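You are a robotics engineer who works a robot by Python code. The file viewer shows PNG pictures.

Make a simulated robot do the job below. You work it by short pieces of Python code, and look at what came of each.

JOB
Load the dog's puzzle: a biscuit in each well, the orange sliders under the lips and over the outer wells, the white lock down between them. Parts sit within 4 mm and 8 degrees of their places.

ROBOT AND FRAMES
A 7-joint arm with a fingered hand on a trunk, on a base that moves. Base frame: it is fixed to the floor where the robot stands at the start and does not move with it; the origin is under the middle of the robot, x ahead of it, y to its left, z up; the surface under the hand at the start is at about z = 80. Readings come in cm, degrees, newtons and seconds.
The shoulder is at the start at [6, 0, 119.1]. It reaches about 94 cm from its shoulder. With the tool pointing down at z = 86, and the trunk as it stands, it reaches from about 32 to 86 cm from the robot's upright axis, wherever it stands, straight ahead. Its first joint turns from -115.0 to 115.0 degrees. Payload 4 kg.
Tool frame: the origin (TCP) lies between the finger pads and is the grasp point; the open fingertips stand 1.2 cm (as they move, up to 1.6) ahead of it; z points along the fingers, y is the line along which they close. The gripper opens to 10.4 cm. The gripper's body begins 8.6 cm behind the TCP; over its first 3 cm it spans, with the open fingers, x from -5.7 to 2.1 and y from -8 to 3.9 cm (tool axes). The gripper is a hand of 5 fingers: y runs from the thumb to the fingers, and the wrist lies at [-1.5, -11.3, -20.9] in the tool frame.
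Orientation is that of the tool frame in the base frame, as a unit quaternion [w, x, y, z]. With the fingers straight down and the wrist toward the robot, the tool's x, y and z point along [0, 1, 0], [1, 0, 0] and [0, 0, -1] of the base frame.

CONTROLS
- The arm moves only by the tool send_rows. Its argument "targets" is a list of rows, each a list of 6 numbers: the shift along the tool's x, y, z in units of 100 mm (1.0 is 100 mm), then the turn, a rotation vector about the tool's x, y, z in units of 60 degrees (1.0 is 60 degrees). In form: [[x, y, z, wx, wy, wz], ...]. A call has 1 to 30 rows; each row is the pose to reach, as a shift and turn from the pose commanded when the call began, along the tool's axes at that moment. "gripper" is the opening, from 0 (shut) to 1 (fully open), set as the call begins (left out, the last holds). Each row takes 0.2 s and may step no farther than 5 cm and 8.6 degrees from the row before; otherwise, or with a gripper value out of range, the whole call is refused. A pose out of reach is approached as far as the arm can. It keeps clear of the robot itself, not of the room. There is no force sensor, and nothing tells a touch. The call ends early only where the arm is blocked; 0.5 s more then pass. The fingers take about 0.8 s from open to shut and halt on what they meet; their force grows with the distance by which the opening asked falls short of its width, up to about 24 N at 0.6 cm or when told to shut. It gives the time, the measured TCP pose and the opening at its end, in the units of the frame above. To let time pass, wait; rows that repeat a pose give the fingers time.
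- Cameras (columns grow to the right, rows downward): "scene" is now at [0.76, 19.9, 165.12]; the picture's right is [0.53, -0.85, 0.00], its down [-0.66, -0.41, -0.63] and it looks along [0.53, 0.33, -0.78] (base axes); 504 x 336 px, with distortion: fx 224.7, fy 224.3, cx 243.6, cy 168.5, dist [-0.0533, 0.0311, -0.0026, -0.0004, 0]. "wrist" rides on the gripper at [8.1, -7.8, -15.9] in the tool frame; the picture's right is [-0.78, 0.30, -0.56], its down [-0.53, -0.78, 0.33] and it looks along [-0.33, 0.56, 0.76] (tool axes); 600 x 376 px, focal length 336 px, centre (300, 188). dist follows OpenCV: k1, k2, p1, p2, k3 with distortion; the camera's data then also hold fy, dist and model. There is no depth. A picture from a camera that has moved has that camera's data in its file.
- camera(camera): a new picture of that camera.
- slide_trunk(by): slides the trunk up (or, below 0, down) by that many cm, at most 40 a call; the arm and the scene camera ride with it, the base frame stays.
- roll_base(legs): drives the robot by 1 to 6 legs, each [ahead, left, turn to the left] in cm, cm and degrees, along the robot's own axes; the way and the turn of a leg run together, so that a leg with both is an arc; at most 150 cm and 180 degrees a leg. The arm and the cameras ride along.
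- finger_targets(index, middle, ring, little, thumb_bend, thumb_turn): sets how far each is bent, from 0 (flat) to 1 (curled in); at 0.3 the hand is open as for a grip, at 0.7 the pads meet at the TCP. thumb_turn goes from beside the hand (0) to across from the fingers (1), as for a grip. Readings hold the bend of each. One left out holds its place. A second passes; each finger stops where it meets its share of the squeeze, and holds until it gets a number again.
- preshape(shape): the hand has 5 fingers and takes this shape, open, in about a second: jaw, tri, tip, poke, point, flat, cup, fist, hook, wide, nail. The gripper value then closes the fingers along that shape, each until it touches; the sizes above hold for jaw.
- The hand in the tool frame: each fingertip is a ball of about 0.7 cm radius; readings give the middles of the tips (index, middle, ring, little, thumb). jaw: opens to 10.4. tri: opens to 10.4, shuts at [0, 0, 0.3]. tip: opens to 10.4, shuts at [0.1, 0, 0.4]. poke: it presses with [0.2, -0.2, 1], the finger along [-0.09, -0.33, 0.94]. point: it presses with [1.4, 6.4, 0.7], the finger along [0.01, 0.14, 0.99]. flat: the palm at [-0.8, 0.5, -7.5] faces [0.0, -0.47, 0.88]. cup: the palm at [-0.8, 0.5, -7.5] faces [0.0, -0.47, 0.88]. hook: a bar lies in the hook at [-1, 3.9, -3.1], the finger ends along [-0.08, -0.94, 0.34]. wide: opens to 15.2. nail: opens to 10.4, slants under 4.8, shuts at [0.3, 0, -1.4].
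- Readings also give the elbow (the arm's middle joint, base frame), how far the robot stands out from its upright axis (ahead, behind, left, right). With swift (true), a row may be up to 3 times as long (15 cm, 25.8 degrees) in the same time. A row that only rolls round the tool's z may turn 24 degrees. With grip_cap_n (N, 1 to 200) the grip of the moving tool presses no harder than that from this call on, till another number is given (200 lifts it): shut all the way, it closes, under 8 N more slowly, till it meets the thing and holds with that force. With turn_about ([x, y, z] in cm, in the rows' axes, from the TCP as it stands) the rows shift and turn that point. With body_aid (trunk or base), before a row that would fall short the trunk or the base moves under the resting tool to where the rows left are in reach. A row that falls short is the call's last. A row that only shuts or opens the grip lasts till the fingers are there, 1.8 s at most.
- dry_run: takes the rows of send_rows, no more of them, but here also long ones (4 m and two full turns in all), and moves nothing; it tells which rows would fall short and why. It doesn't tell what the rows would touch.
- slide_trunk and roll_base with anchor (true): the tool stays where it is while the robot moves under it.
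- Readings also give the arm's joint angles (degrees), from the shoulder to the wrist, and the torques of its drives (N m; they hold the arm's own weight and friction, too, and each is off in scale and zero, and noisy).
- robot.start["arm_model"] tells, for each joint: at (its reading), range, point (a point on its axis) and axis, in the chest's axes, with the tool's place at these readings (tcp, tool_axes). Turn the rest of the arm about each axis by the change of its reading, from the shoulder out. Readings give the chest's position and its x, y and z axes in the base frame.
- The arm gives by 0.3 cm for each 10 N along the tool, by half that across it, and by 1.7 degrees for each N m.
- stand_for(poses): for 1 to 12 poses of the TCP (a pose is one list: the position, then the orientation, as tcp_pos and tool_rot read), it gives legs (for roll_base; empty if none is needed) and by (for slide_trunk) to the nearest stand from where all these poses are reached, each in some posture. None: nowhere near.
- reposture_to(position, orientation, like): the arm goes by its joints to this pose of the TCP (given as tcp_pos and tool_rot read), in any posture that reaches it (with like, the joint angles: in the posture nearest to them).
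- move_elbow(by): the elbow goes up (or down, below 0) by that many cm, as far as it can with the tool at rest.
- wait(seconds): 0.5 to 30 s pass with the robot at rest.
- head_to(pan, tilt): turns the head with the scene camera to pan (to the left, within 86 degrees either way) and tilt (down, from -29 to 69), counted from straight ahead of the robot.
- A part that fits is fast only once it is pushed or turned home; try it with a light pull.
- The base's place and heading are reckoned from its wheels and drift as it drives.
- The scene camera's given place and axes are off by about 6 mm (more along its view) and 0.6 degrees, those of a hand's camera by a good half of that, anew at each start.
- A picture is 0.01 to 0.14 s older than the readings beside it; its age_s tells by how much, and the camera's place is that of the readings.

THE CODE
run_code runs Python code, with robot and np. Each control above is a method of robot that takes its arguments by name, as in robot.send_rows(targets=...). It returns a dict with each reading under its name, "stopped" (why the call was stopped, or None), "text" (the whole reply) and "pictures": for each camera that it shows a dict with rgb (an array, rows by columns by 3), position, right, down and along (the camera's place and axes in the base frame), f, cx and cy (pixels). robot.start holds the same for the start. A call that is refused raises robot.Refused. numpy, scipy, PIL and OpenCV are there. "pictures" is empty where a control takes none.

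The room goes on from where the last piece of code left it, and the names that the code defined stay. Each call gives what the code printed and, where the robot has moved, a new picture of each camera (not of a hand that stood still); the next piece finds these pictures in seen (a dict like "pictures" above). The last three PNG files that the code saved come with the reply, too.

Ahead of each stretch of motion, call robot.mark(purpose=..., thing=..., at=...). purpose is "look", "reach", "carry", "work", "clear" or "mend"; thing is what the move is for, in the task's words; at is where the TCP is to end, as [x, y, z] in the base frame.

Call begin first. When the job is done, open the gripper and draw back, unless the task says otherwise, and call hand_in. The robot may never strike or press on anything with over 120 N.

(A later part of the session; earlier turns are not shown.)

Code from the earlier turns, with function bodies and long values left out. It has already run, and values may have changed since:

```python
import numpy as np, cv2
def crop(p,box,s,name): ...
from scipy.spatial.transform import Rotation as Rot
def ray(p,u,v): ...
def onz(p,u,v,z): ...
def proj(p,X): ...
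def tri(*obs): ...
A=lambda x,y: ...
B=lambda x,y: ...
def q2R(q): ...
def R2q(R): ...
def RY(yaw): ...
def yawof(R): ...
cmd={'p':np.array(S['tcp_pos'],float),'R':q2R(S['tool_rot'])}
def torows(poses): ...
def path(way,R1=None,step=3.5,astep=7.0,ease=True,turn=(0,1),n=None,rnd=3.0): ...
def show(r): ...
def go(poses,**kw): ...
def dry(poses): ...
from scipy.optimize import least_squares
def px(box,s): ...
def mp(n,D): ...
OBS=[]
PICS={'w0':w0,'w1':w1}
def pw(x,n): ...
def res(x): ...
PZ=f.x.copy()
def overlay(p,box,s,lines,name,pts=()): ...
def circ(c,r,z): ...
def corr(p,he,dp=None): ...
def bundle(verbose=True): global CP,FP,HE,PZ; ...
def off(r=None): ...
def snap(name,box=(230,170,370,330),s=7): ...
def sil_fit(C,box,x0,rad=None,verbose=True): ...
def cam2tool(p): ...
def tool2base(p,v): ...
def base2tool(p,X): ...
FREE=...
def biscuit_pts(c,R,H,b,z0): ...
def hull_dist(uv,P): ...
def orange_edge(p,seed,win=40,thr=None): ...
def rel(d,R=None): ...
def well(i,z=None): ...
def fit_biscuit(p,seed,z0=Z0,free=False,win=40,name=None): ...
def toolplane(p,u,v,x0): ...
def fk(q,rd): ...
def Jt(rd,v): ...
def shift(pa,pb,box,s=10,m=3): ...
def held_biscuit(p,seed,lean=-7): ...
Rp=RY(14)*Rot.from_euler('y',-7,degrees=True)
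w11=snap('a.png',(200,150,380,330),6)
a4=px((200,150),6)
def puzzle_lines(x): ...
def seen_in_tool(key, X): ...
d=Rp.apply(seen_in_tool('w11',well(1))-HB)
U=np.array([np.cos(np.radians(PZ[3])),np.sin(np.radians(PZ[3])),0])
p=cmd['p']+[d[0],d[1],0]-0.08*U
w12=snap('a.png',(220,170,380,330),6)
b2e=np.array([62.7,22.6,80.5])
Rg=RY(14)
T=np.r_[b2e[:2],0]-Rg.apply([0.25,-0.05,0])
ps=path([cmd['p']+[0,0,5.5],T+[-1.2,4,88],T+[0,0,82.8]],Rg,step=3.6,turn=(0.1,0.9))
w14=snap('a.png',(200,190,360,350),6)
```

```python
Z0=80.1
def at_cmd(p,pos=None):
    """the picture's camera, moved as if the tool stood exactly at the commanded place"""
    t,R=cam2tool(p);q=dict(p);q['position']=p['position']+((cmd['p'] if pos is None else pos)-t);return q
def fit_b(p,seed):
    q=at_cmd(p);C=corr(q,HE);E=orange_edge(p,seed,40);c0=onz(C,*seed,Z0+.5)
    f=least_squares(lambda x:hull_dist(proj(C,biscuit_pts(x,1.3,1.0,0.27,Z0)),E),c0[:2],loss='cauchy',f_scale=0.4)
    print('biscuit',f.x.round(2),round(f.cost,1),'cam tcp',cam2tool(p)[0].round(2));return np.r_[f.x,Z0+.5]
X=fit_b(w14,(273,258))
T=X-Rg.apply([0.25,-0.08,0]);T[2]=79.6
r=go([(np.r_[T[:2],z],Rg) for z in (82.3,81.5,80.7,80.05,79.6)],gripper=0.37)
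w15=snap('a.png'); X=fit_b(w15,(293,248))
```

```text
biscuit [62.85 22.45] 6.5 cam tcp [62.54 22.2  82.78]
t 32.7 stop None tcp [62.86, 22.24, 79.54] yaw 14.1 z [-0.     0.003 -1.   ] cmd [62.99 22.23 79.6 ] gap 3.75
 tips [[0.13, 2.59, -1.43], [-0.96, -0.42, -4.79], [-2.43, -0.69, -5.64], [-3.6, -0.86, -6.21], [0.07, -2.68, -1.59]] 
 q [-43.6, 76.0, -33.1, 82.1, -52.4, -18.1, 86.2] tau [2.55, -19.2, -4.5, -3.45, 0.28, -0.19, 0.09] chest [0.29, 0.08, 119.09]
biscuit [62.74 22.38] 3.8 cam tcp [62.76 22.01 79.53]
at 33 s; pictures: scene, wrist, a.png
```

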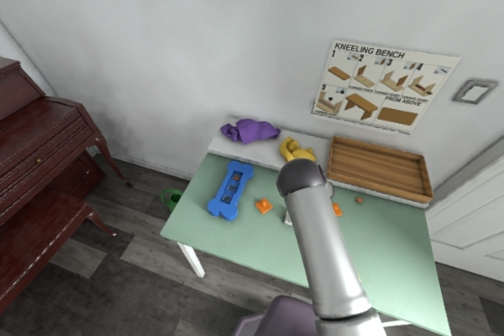

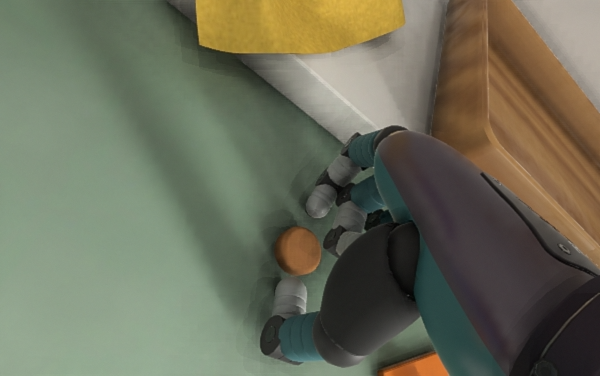

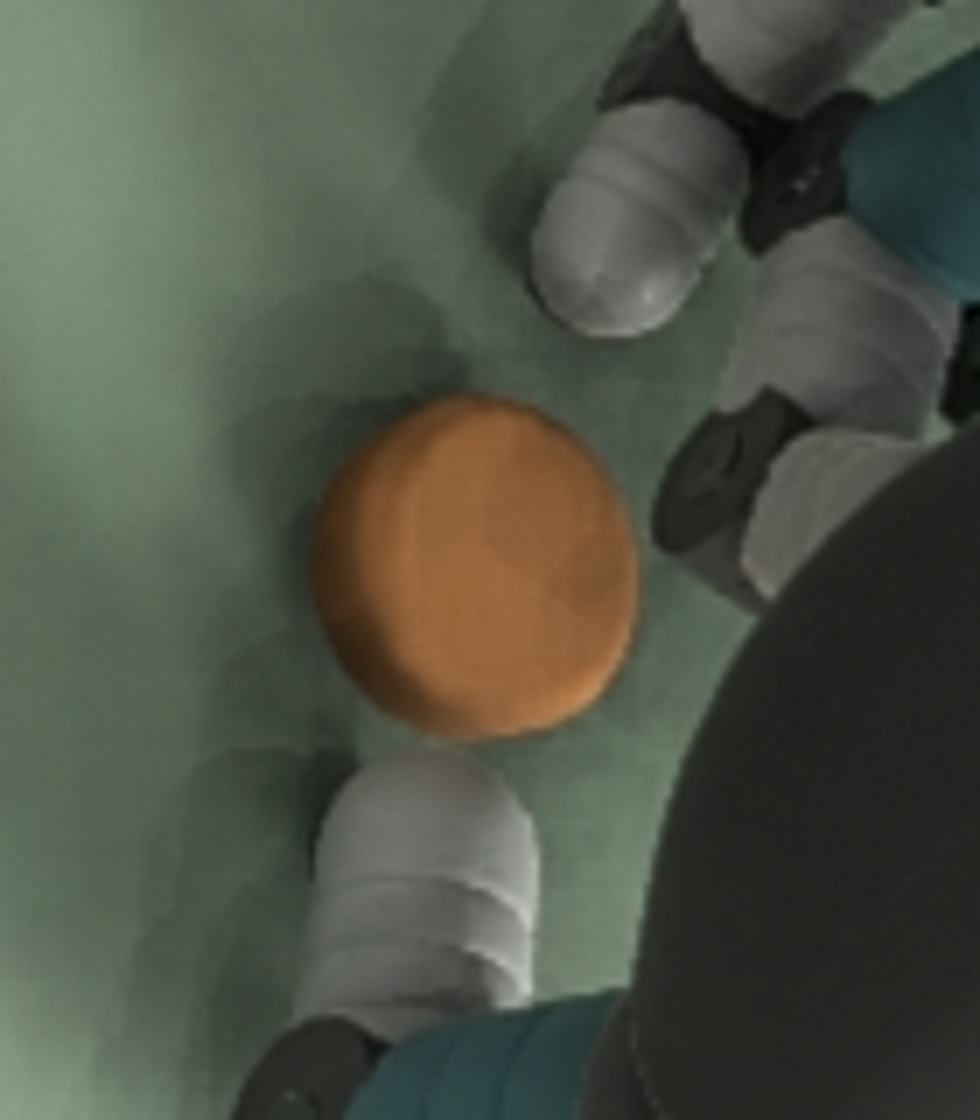

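```python
r=go([(rel([-0.03,-0.08,0.1]),Rg)]*2,gripper=0,grip_cap_n=5)
robot.mark(purpose='carry',thing='second biscuit',at=[float(x) for x in well(0,82.7)])
r=go([(cmd['p']+[0,0,h],Rg) for h in (0.6,1.4,2.2)])
w16=snap('a.png')
```

```text
t 33.7 stop None tcp [62.85, 22.18, 79.35] yaw 14.0 z [-0.     0.003 -1.   ] cmd [62.92 22.18 79.5 ] gap 2.16
 tips [[0.34, 1.7, -1.29], [-0.96, -0.42, -4.79], [-2.43, -0.69, -5.64], [-3.6, -0.86, -6.21], [0.26, -2.08, -1.52]] 
 q [-43.8, 76.3, -33.4, 82.2, -51.8, -18.4, 85.9] tau [2.59, -20.09, -4.04, -3.48, 0.06, -0.02, 0.14] chest [0.28, 0.08, 119.09]
t 34.9 stop None tcp [62.9, 22.12, 81.5] yaw 14.0 z [-0.     0.003 -1.   ] cmd [62.92 22.18 81.7 ] gap 1.92
 tips [[0.34, 1.7, -1.29], [-0.9, -0.3, -5.64], [-2.48, -0.56, -6.31], [-3.59, -0.76, -6.91], [0.2, -1.9, -1.52]] 
 q [-42.8, 72.5, -31.8, 83.9, -55.4, -17.0, 86.7] tau [2.69, -20.54, -3.71, -4.22, 0.11, -0.01, 0.14] chest [0.28, 0.08, 119.09]
at 35 s; pictures: scene, wrist, a.png
```

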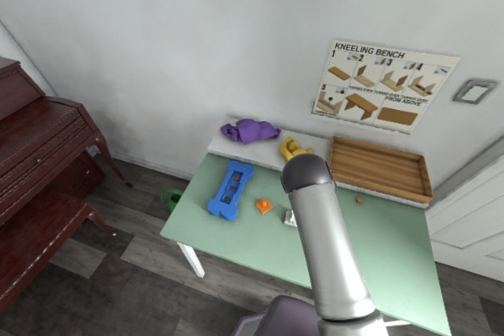

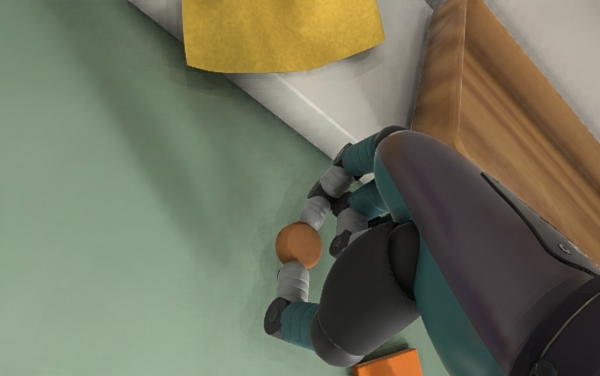

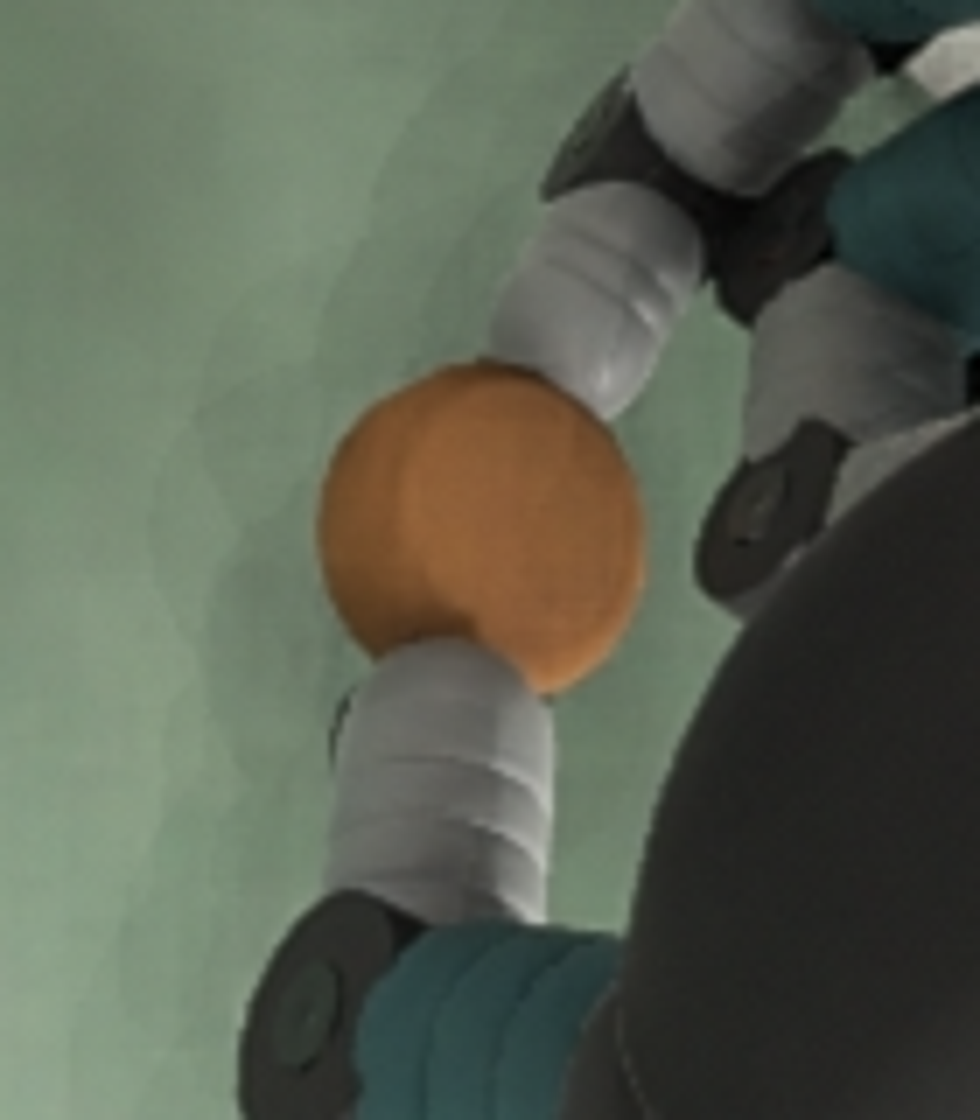

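```python
def held_biscuit(p,seed,lean=0,z=-1.1):
    C=corr(p,HE);E=orange_edge(p,seed,40);t,R=cam2tool(p);Rl=R*Rot.from_euler('y',-lean,degrees=True)
    P0=biscuit_pts([0,0],1.3,1.0,0.27,-0.5)
    def rs(x): return np.r_[hull_dist(proj(C,t+R.apply(x)+Rl.apply(P0)),E),(x[2]-z)/0.03]
    f=least_squares(rs,[0.3,0,z],loss='cauchy',f_scale=0.4); print('held',f.x.round(2),round(f.cost,1)); return f.x
HB=held_biscuit(w16,(298,245))
Tp=well(-1)-Rg.apply(HB);Tp[2]=85.0
robot.mark(purpose='carry',thing='second biscuit',at=[float(Tp[0]),float(Tp[1]),82.9])
ps=path([cmd['p']+[-0.5,0.8,6.5],Tp+[2,-3,3.2],Tp],Rg,step=3.2)
r=go(ps)
w17=snap('a.png',(200,150,380,330),6)
overlay(corr(w17,HE),(180,20,420,330),4,puzzle_lines(PZ),'b.png')
```

```text
held [ 0.23  0.08 -0.96] 11.5
t 39.7 stop None tcp [40.31, 51.51, 85.05] yaw 14.0 z [-0.     0.003 -1.   ] cmd [40.35 51.43 85.  ] gap 1.92
 tips [[0.34, 1.7, -1.29], [-0.9, -0.3, -5.64], [-2.58, -0.64, -6.41], [-3.65, -0.58, -6.89], [0.2, -1.9, -1.52]] 
 q [-72.6, 65.6, -14.4, 78.8, -51.6, 21.2, 101.6] tau [3.04, -20.63, -1.75, -5.65, -0.17, 0.26, 0.06] chest [0.07, 0.28, 119.16]
at 40 s; pictures: scene, wrist, a.png, b.png
```

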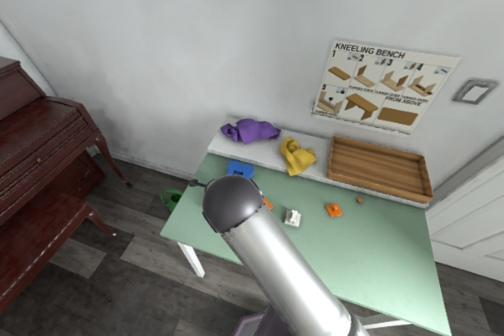

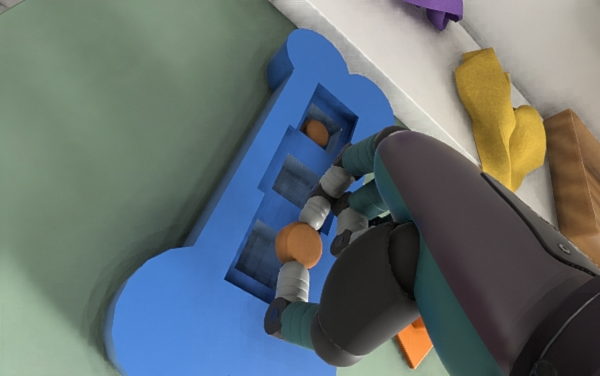

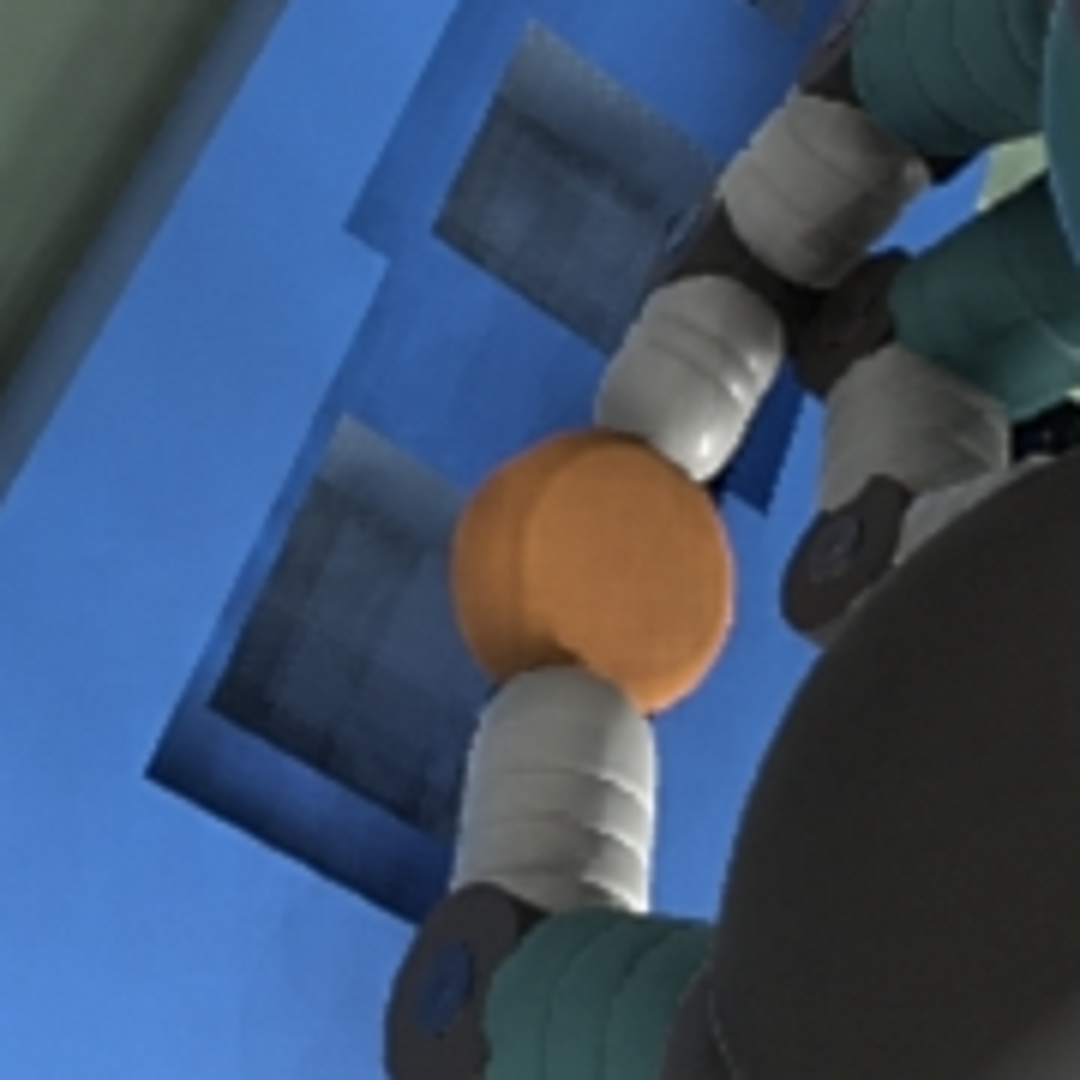

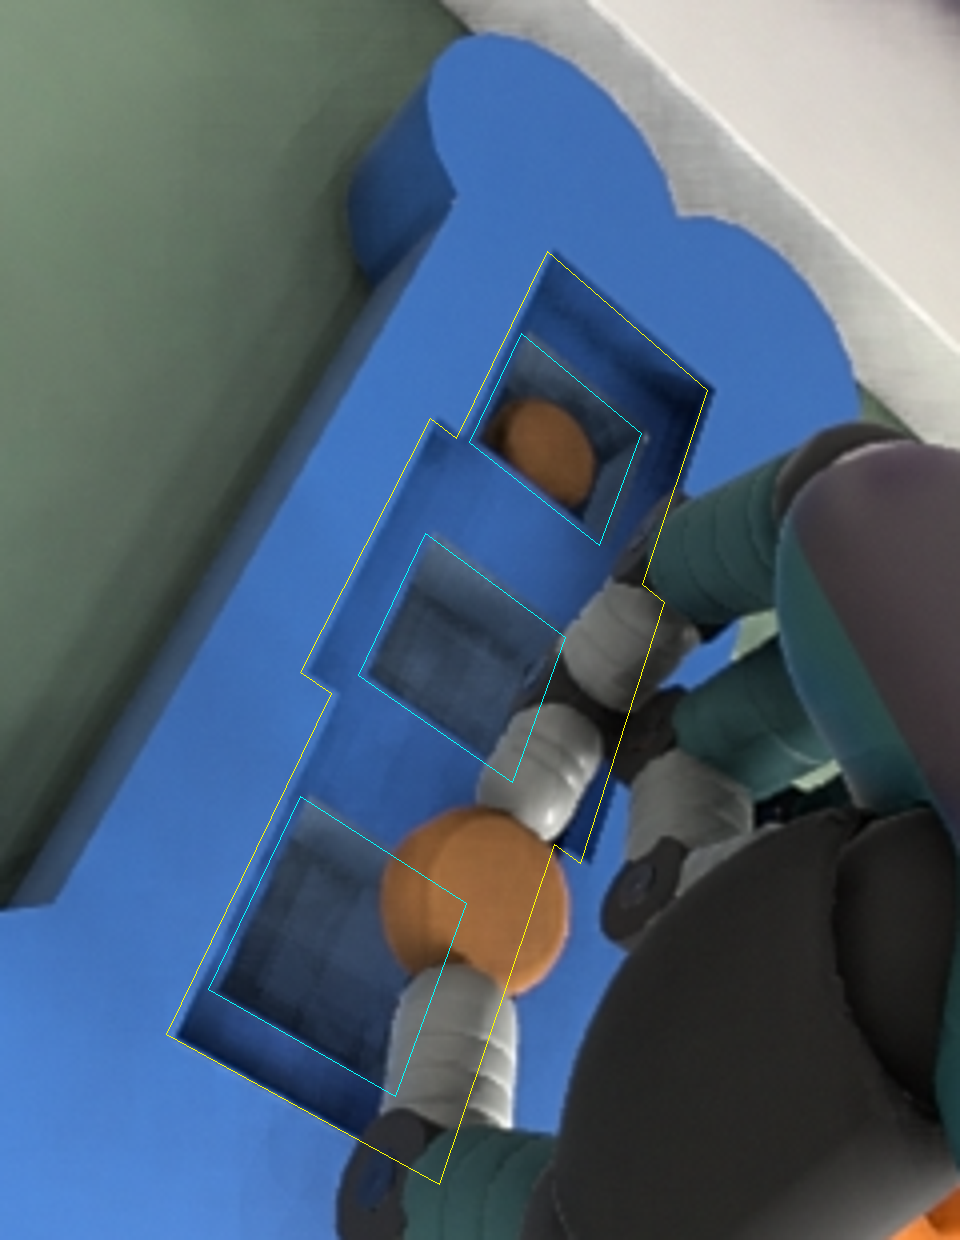

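```python
PICS['w17']=w17; b4=px((180,20),4)
for n,xy in [(('end',-1,1),(144,777)),(('well',-1,1,-1),(206,706)),(('well',1,1,-1),(346,412)),(('lip',-1,1),(388,261)),(('gap',-1,1),(343,230)),(('well',-1,1,0),(431,234)),(('well',1,1,0),(532,18)),(('gap',-1,-1),(767,519))]:
    OBS.append(('w17',n,a4(*xy)))
for n,xy in [(('end',1,1),(554,252)),(('end',1,-1),(716,392)),(('gap',1,1),(438,419))]: OBS.append(('w17',n,b4(*xy)))
FREE.append(('w17','fnotch',b4(678,217)))
bundle()
def held_tilt(p,seed):
    C=corr(p,HE);E=orange_edge(p,seed,40);t,R=cam2tool(p)
    P0=biscuit_pts([0,0],1.3,1.0,0.27,-0.5)
    def rs(x): return np.r_[hull_dist(proj(C,t+R.apply(x[:3]+Rot.from_rotvec([x[3],x[4],0],degrees=True).apply(P0))),E),x[3:]/15]
    f=least_squares(rs,[0.3,0,-1,0,0],loss='cauchy',f_scale=0.4); print('held',f.x.round(2),round(f.cost,1)); return f.x
x=held_tilt(w17,(298,245)); held_tilt(w16,(298,245)); held_tilt(w11,(292,247))
print(seen_in_tool('w17',well(-1)))
```

```text
PZ [46.24 52.96 83.66 12.88 17.8   4.67  6.06  5.88  5.98  3.46  1.1   1.66] 
sd [0.08 0.07 0.13 0.18 0.05 0.02 0.02 0.03 0.02 0.01 0.02 0.05] 
HE [ 0.31  0.03 -0.05  0.22  0.08 -0.18] [0.06 0.07 0.16 0.14 0.14 0.18] rms 0.65
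{'fnotch': [58.74, 55.83, 83.68], 'b1': [65.02, 37.07, 81.03]}
{'w0': [0.01, -0.03, 0.0, -0.08, -0.03, -0.03], 'w1': [-0.02, -0.04, 0.02, 0.03, 0.03, -0.02], 'w2': [-0.04, -0.05, -0.0, -0.07, 0.06, 0.02], 'w3': [-0.02, 0.05, -0.0, 0.05, 0.03, 0.04], 'w11': [0.08, 0.03, 0.04, -0.03, -0.1, 0.04], 'w17': [-0.0, 0.04, -0.06, 0.07, 0.04, 0.05]}
free [-0.4  0.3  0.2 -0.5 -0.1  0.1 -0.1 -0.8  0.   0.7 -0.2 -0.5 -0.3 -0.1
  0.6  0.1] tips [-0.5  1.  -1.   1.7  0.7 -0.   2.  -0.8 -0.2 -0.7]
held [ 0.21  0.13 -0.87 -2.28 -4.78] 12.6
held [ 0.16  0.16 -0.81 -1.24 -2.01] 10.5
held [ 0.29  0.02 -0.41 -1.61  3.51] 14.0
[0.20826282 0.19336917 2.54739028]
at 40 s; pictures: none, as the robot has not moved
```

```python
p=rel([-0.03,0.16,0])
r=go([(p+[0,0,-h],Rg) for h in (0.9,1.75,2.2)])
w18=snap('a.png',(220,170,380,330),6)
robot.mark(purpose='clear',thing='second biscuit',at=[float(x) for x in cmd['p']])
if not r['stopped'] and r['finger_gap']>1.6:
    r=go([(cmd['p'],Rg)],gripper=0.28)
    w19=snap('b.png',(220,170,380,330),6)
```

```text
t 40.6 stop None tcp [40.53, 51.38, 82.77] yaw 14.0 z [-0.     0.003 -1.   ] cmd [40.51 51.44 82.8 ] gap 1.92
 tips [[0.34, 1.7, -1.29], [-0.9, -0.3, -5.64], [-2.58, -0.64, -6.41], [-3.65, -0.58, -6.89], [0.2, -1.9, -1.52]] 
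 q [-73.1, 68.9, -15.7, 77.1, -51.6, 19.8, 103.2] tau [1.89, -20.66, -3.06, -5.09, -0.34, 0.0, 0.04] chest [0.08, 0.29, 119.16]
t 42.1 stop None tcp [40.52, 51.35, 82.78] yaw 14.0 z [-0.     0.003 -1.   ] cmd [40.51 51.44 82.8 ] gap 2.76
 tips [[0.24, 2.11, -1.33], [-0.87, -0.37, -4.78], [-2.52, -0.78, -5.78], [-3.76, -0.79, -6.4], [0.25, -2.15, -1.51]] 
 q [-73.2, 68.9, -15.7, 77.2, -51.6, 19.7, 103.2] tau [2.31, -20.42, -2.39, -5.1, -0.35, 0.2, 0.12] chest [0.07, 0.28, 119.16]
at 42 s; pictures: scene, wrist, a.png, b.png
```

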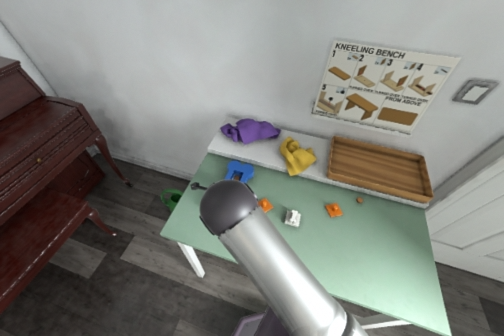

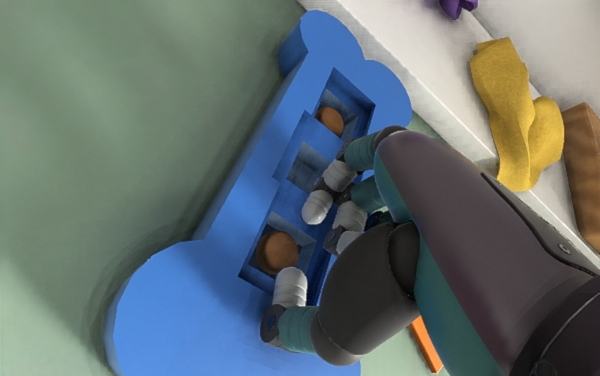

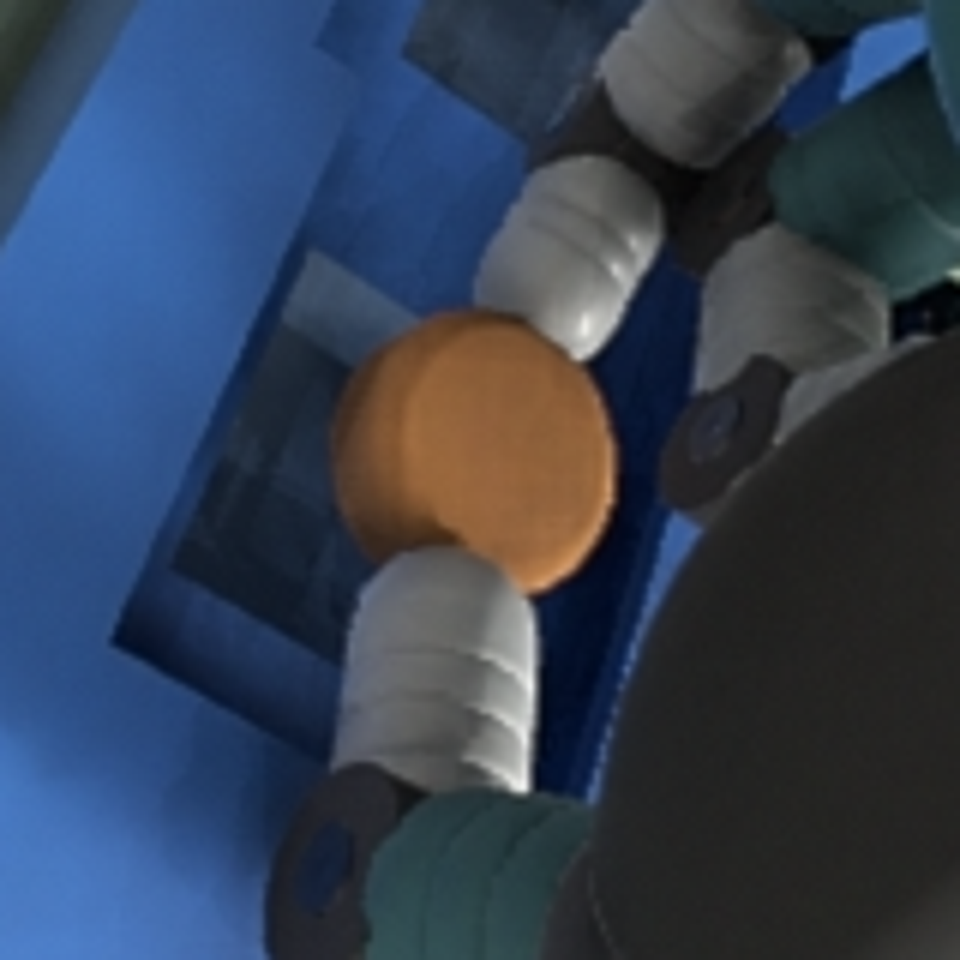

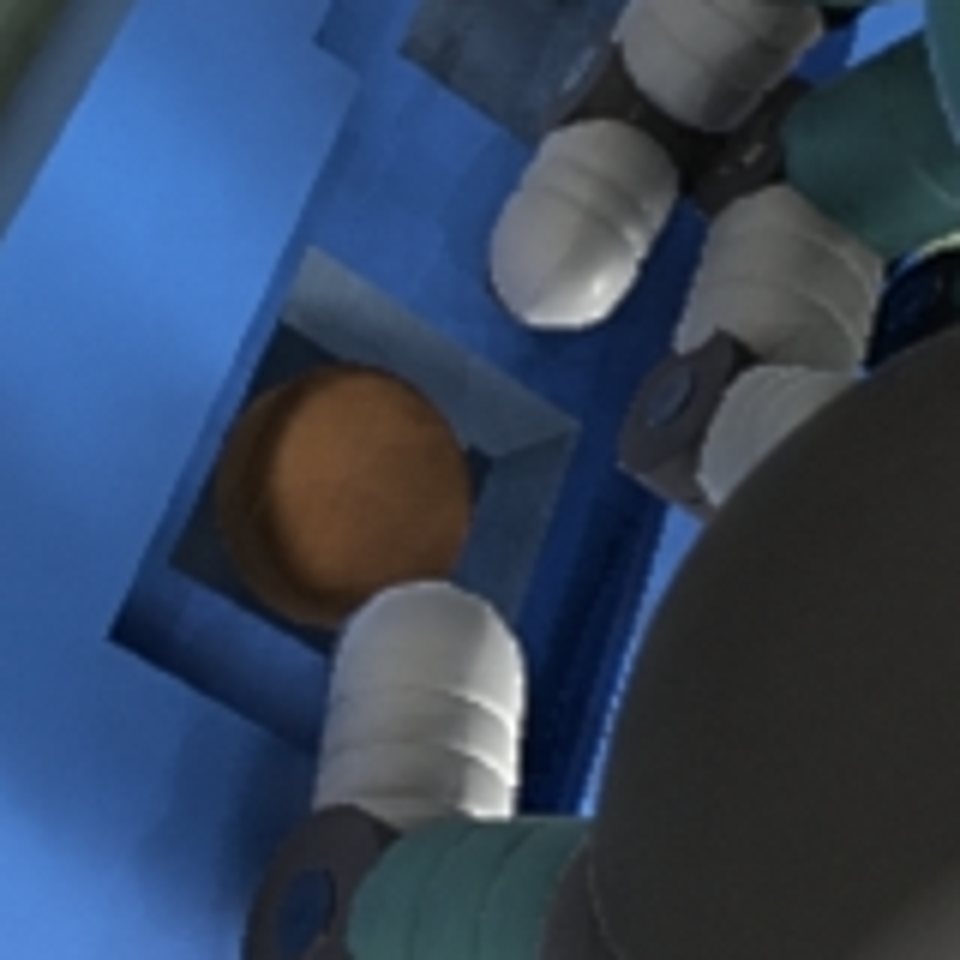

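```python
b3e=np.array([71.4,2.0,80.5]); Rg=RY(-35)
robot.mark(purpose='reach',thing='third biscuit',at=[71.3,1.8,79.5])
T=np.r_[b3e[:2],0]-Rg.apply([0.25,-0.05,0])
ps=path([cmd['p']+[0,0,6],T+[-3.5,5,89],T+[-0.3,0,83.5]],Rg,step=4.2,turn=(0.1,0.9))
print(len(ps)); k=robot.dry_run(targets=torows(ps)); print(k['text'])
if k['text'].startswith('every row'):
    r=go(ps)
    w20=snap('a.png',(200,190,360,350),6)
```

```text
21
every row is in reach
fingertips at the last pose, as now bent (base frame): [[72.8, 0.7, 84.6], [70.2, 1.2, 88.1], [69.0, 0.0, 89.1], [68.3, -0.9, 89.7], [69.4, 3.2, 84.8]]
t 46.8 stop None tcp [70.89, 1.65, 83.42] yaw -35.0 z [ 0.002  0.001 -1.   ] cmd [71.    1.77 83.5 ] gap 2.75
 tips [[0.24, 2.11, -1.33], [-0.87, -0.37, -4.78], [-2.43, -0.7, -5.58], [-3.61, -0.74, -6.18], [0.25, -2.15, -1.51]] 
 q [-16.5, 70.6, -15.6, 71.1, -43.5, 18.5, 88.7] tau [2.23, -21.14, -2.8, -6.13, -0.37, -0.13, 0.15] chest [0.39, 0.11, 119.16]
at 47 s; pictures: scene, wrist, a.png
```

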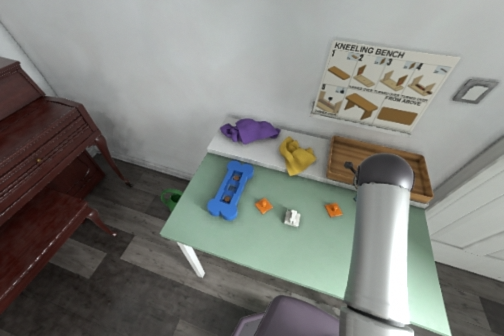

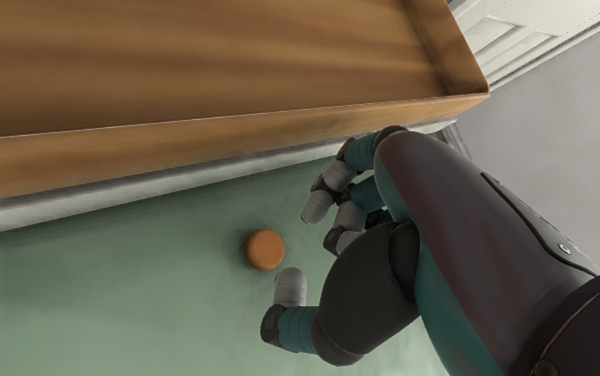

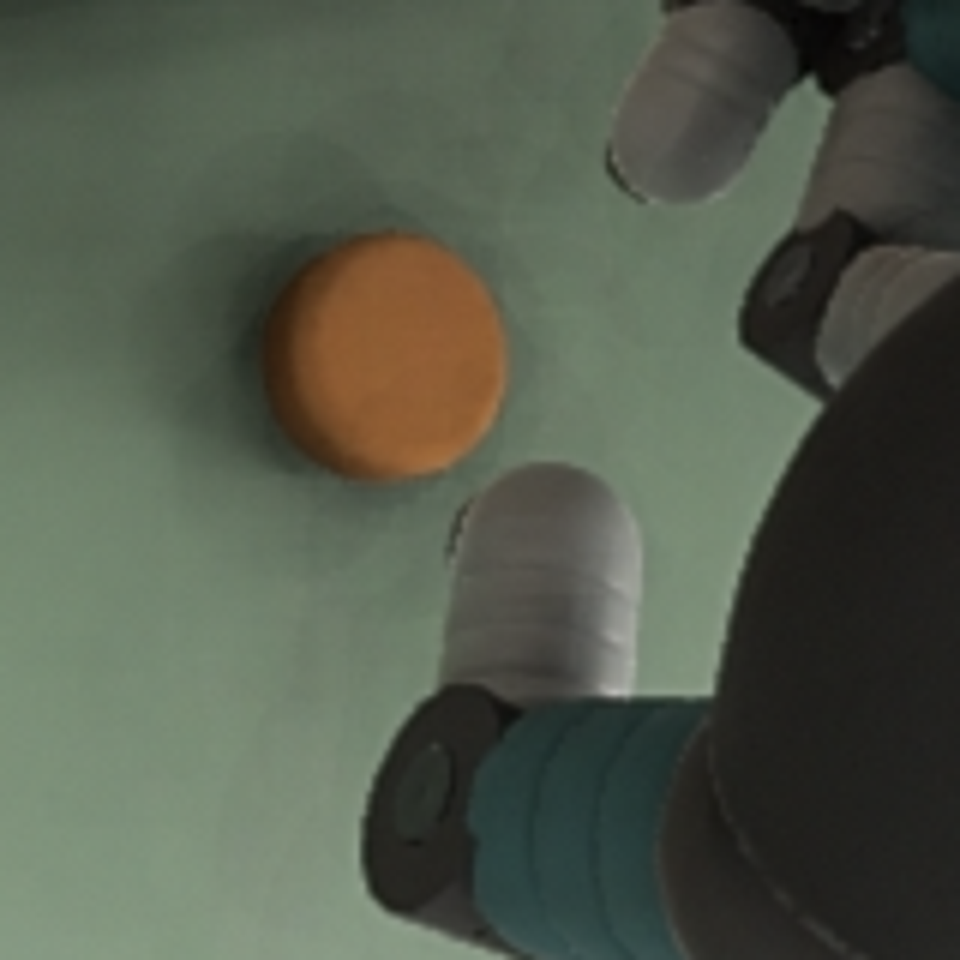

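```python
X=fit_b(w20,(264,249)); C=corr(at_cmd(w20),HE)
N=np.array([np.cos(np.radians(13)),np.sin(np.radians(13)),0])
print('ledge bottom',[(onz(C,*uv,80.1)-X)@N for uv in [(0,232),(330,156)]])
print('tray bottom',[(onz(C,*uv,83)-X)@N for uv in [(0,199),(330,139)]])
for z in (86,87,88): print('tray top',z,[(onz(C,*uv,z)-X)@N for uv in [(0,137),(487,93)]])
print(tri((corr(w14,HE),463,0),(corr(w15,HE),489,127)))
for n,v in [('PIP',[1.0,5.5,-4]),('MCP',[1.5,4,-8])]: print(n,(Rg.apply(np.array(v)-[.25,-.08,0]))@N)
```

```text
biscuit [71.77  1.86] 2.1 cam tcp [70.87  1.72 83.36]
ledge bottom [np.float64(5.0512995206964195), np.float64(5.1546784534408845)]
tray bottom [np.float64(5.571498816195102), np.float64(5.65005028357872)]
tray top 86 [np.float64(6.66957411719241), np.float64(6.771543387842499)]
tray top 87 [np.float64(6.173263013595057), np.float64(6.26764217277795)]
tray top 88 [np.float64(5.676951909997704), np.float64(5.763740957713398)]
(array([50.36, 28.78, 98.1 ]), [1.42, 1.42])
PIP 4.291107402590475
MCP 3.6589839057908846
at 47 s; pictures: none, as the robot has not moved
```

```python
R_a=Rg; Rg=RY(-45)
T=X-Rg.apply([0.25,-0.05,0]);T[2]=79.55
p0=cmd['p'].copy()
ps=[(np.r_[p0[:2]+(T[:2]-p0[:2])*f,z],RY(-35-10*f)) for f,z in ((0.4,83.0),(0.8,82.1),(1,81.1),(1,80.2),(1,79.55))]
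r=go(ps,gripper=0.37)
w21=snap('a.png'); X=fit_b(w21,(296,248)); print(Rg.inv().apply(X-cmd['p']))
```

```text
t 48.3 stop None tcp [71.68, 1.63, 79.26] yaw -45.0 z [-0.003  0.001 -1.   ] cmd [71.63  1.64 79.55] gap 3.82
 tips [[0.2, 2.54, -1.35], [-0.87, -0.37, -4.78], [-2.43, -0.7, -5.58], [-3.61, -0.74, -6.18], [0.2, -2.68, -1.56]] 
 q [-17.2, 78.3, -16.1, 62.0, -38.6, 26.5, 94.3] tau [1.61, -21.93, -1.99, -5.66, -0.35, -0.16, 0.17] chest [0.39, 0.12, 119.16]
biscuit [71.7   1.81] 5.3 cam tcp [71.52  1.5  79.43]
[ 0.15984877 -0.06946594 -1.05      ]
at 48 s; pictures: scene, wrist, a.png
```

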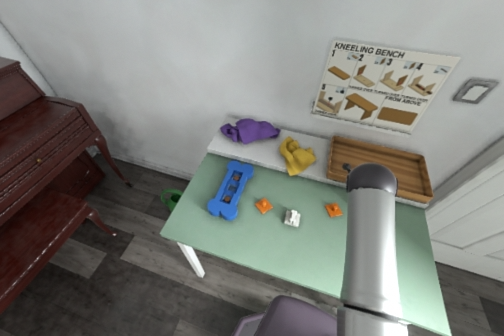

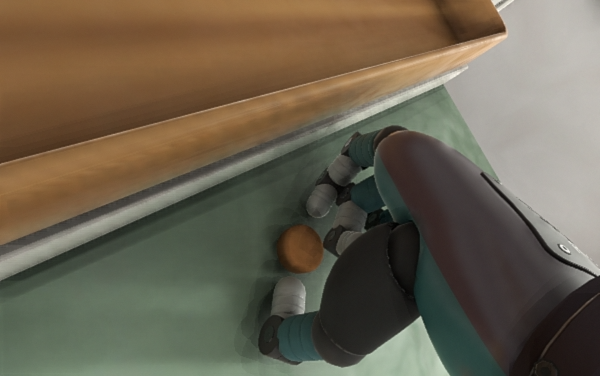

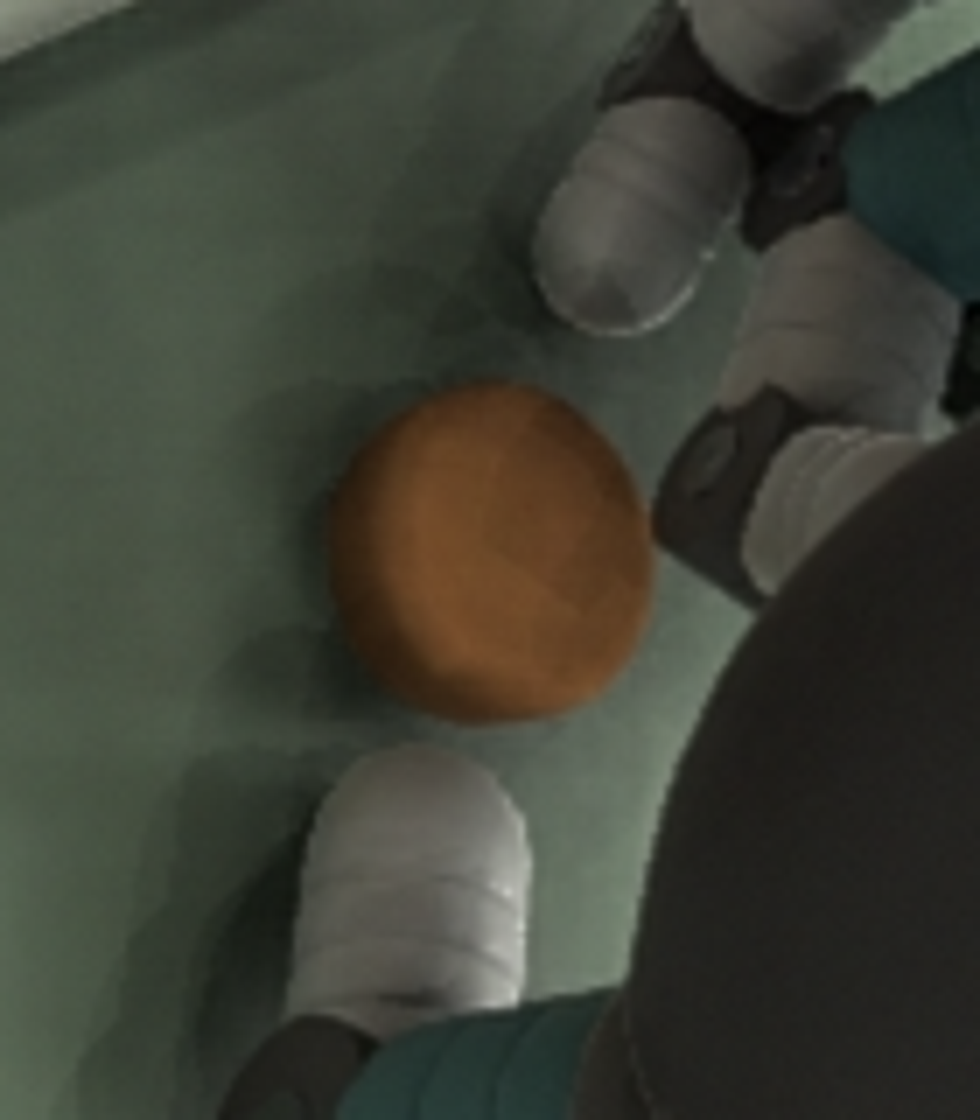

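```python
r=go([(rel([-0.06,0,0.03]),Rg)]*2,gripper=0,grip_cap_n=5)
robot.mark(purpose='carry',thing='third biscuit',at=[float(x) for x in well(0,82.2)])
r=go([(cmd['p']+[0,0,h],Rg) for h in (0.6,1.4,2.2)])
w22=snap('a.png'); held_tilt(w22,(298,245))
```

```text
t 50.2 stop None tcp [71.56, 1.45, 79.44] yaw -45.0 z [-0.002 -0.001 -1.   ] cmd [71.59  1.6  79.52] gap 2.0
 tips [[0.25, 1.72, -1.37], [-0.93, -0.35, -5.54], [-2.52, -0.73, -6.22], [-3.63, -0.81, -6.86], [0.19, -1.9, -1.45]] 
 q [-17.3, 78.2, -16.2, 62.2, -38.7, 26.3, 94.4] tau [2.11, -21.62, -1.85, -4.86, -0.33, -0.01, 0.11] chest [0.37, 0.12, 119.16]
t 51.6 stop None tcp [71.64, 1.55, 81.49] yaw -45.0 z [-0.004 -0.002 -1.   ] cmd [71.59  1.6  81.72] gap 1.99
 tips [[0.32, 1.73, -1.31], [-0.92, -0.29, -5.67], [-2.57, -0.5, -6.28], [-3.69, -0.52, -6.89], [0.19, -1.9, -1.45]] 
 q [-16.3, 75.4, -14.4, 63.8, -40.8, 27.5, 94.4] tau [1.9, -23.15, -2.31, -5.33, -0.32, 0.06, 0.09] chest [0.34, 0.08, 119.24]
held [ 0.1   0.24 -0.77 -1.39 -0.4 ] 10.7
at 52 s; pictures: scene, wrist, a.png
```

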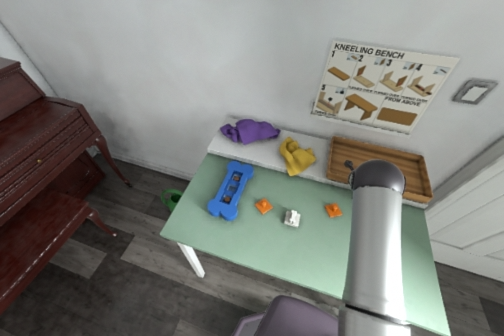

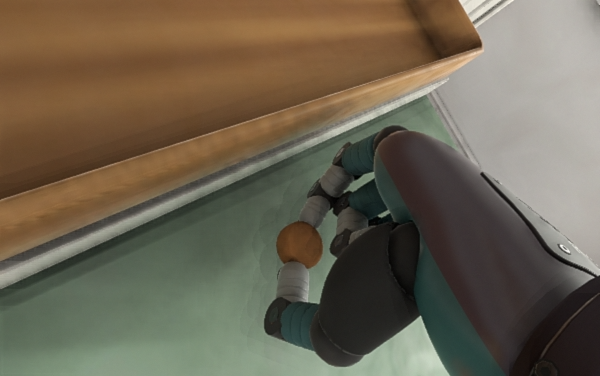

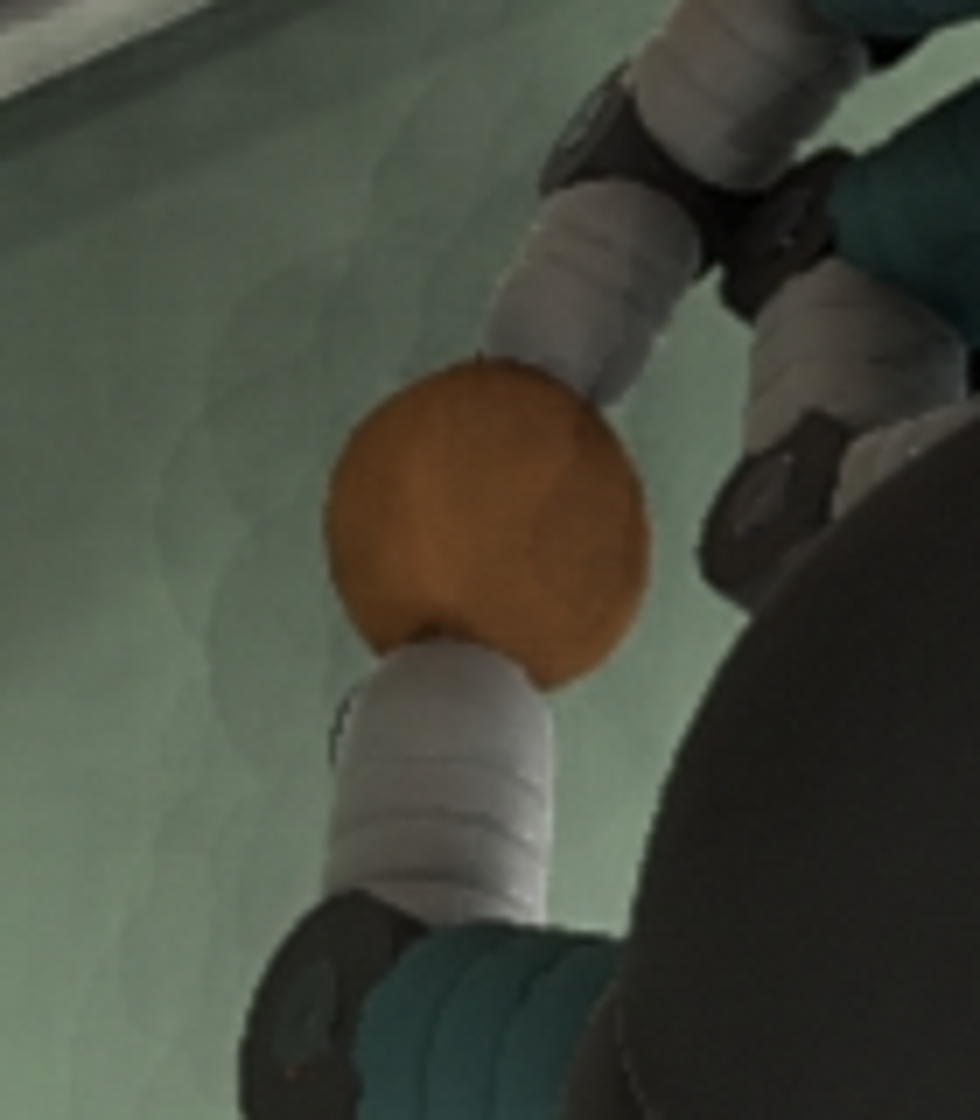

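```python
HB=np.array([0.2,0.12,-0.95]); Rg=RY(13)
Tp=well(0)-Rg.apply(HB);Tp[2]=84.6
ps=path([cmd['p']+[-2,1,6.5],Tp+[1.5,-4,3.5],Tp],Rg,step=3.6,turn=(0.12,0.9),rnd=4)
print(len(ps)); r=go(ps)
w23=snap('a.png',(200,150,380,330),6)
overlay(corr(w23,HE),(160,80,400,376),4,puzzle_lines(PZ),'b.png')
```

```text
23
t 56.7 stop None tcp [46.19, 52.73, 84.58] yaw 12.9 z [ 0.001  0.007 -1.   ] cmd [46.17 52.74 84.6 ] gap 2.08
 tips [[0.31, 1.56, -1.34], [-0.92, -0.29, -5.67], [-2.57, -0.5, -6.28], [-3.69, -0.52, -6.89], [0.33, -1.88, -1.46]] 
 q [-62.9, 69.8, -7.3, 67.7, -52.1, 25.8, 93.5] tau [1.81, -21.96, -1.63, -6.0, -0.47, -0.18, 0.19] chest [0.1, 0.28, 119.01]
at 57 s; pictures: scene, wrist, a.png, b.png
```

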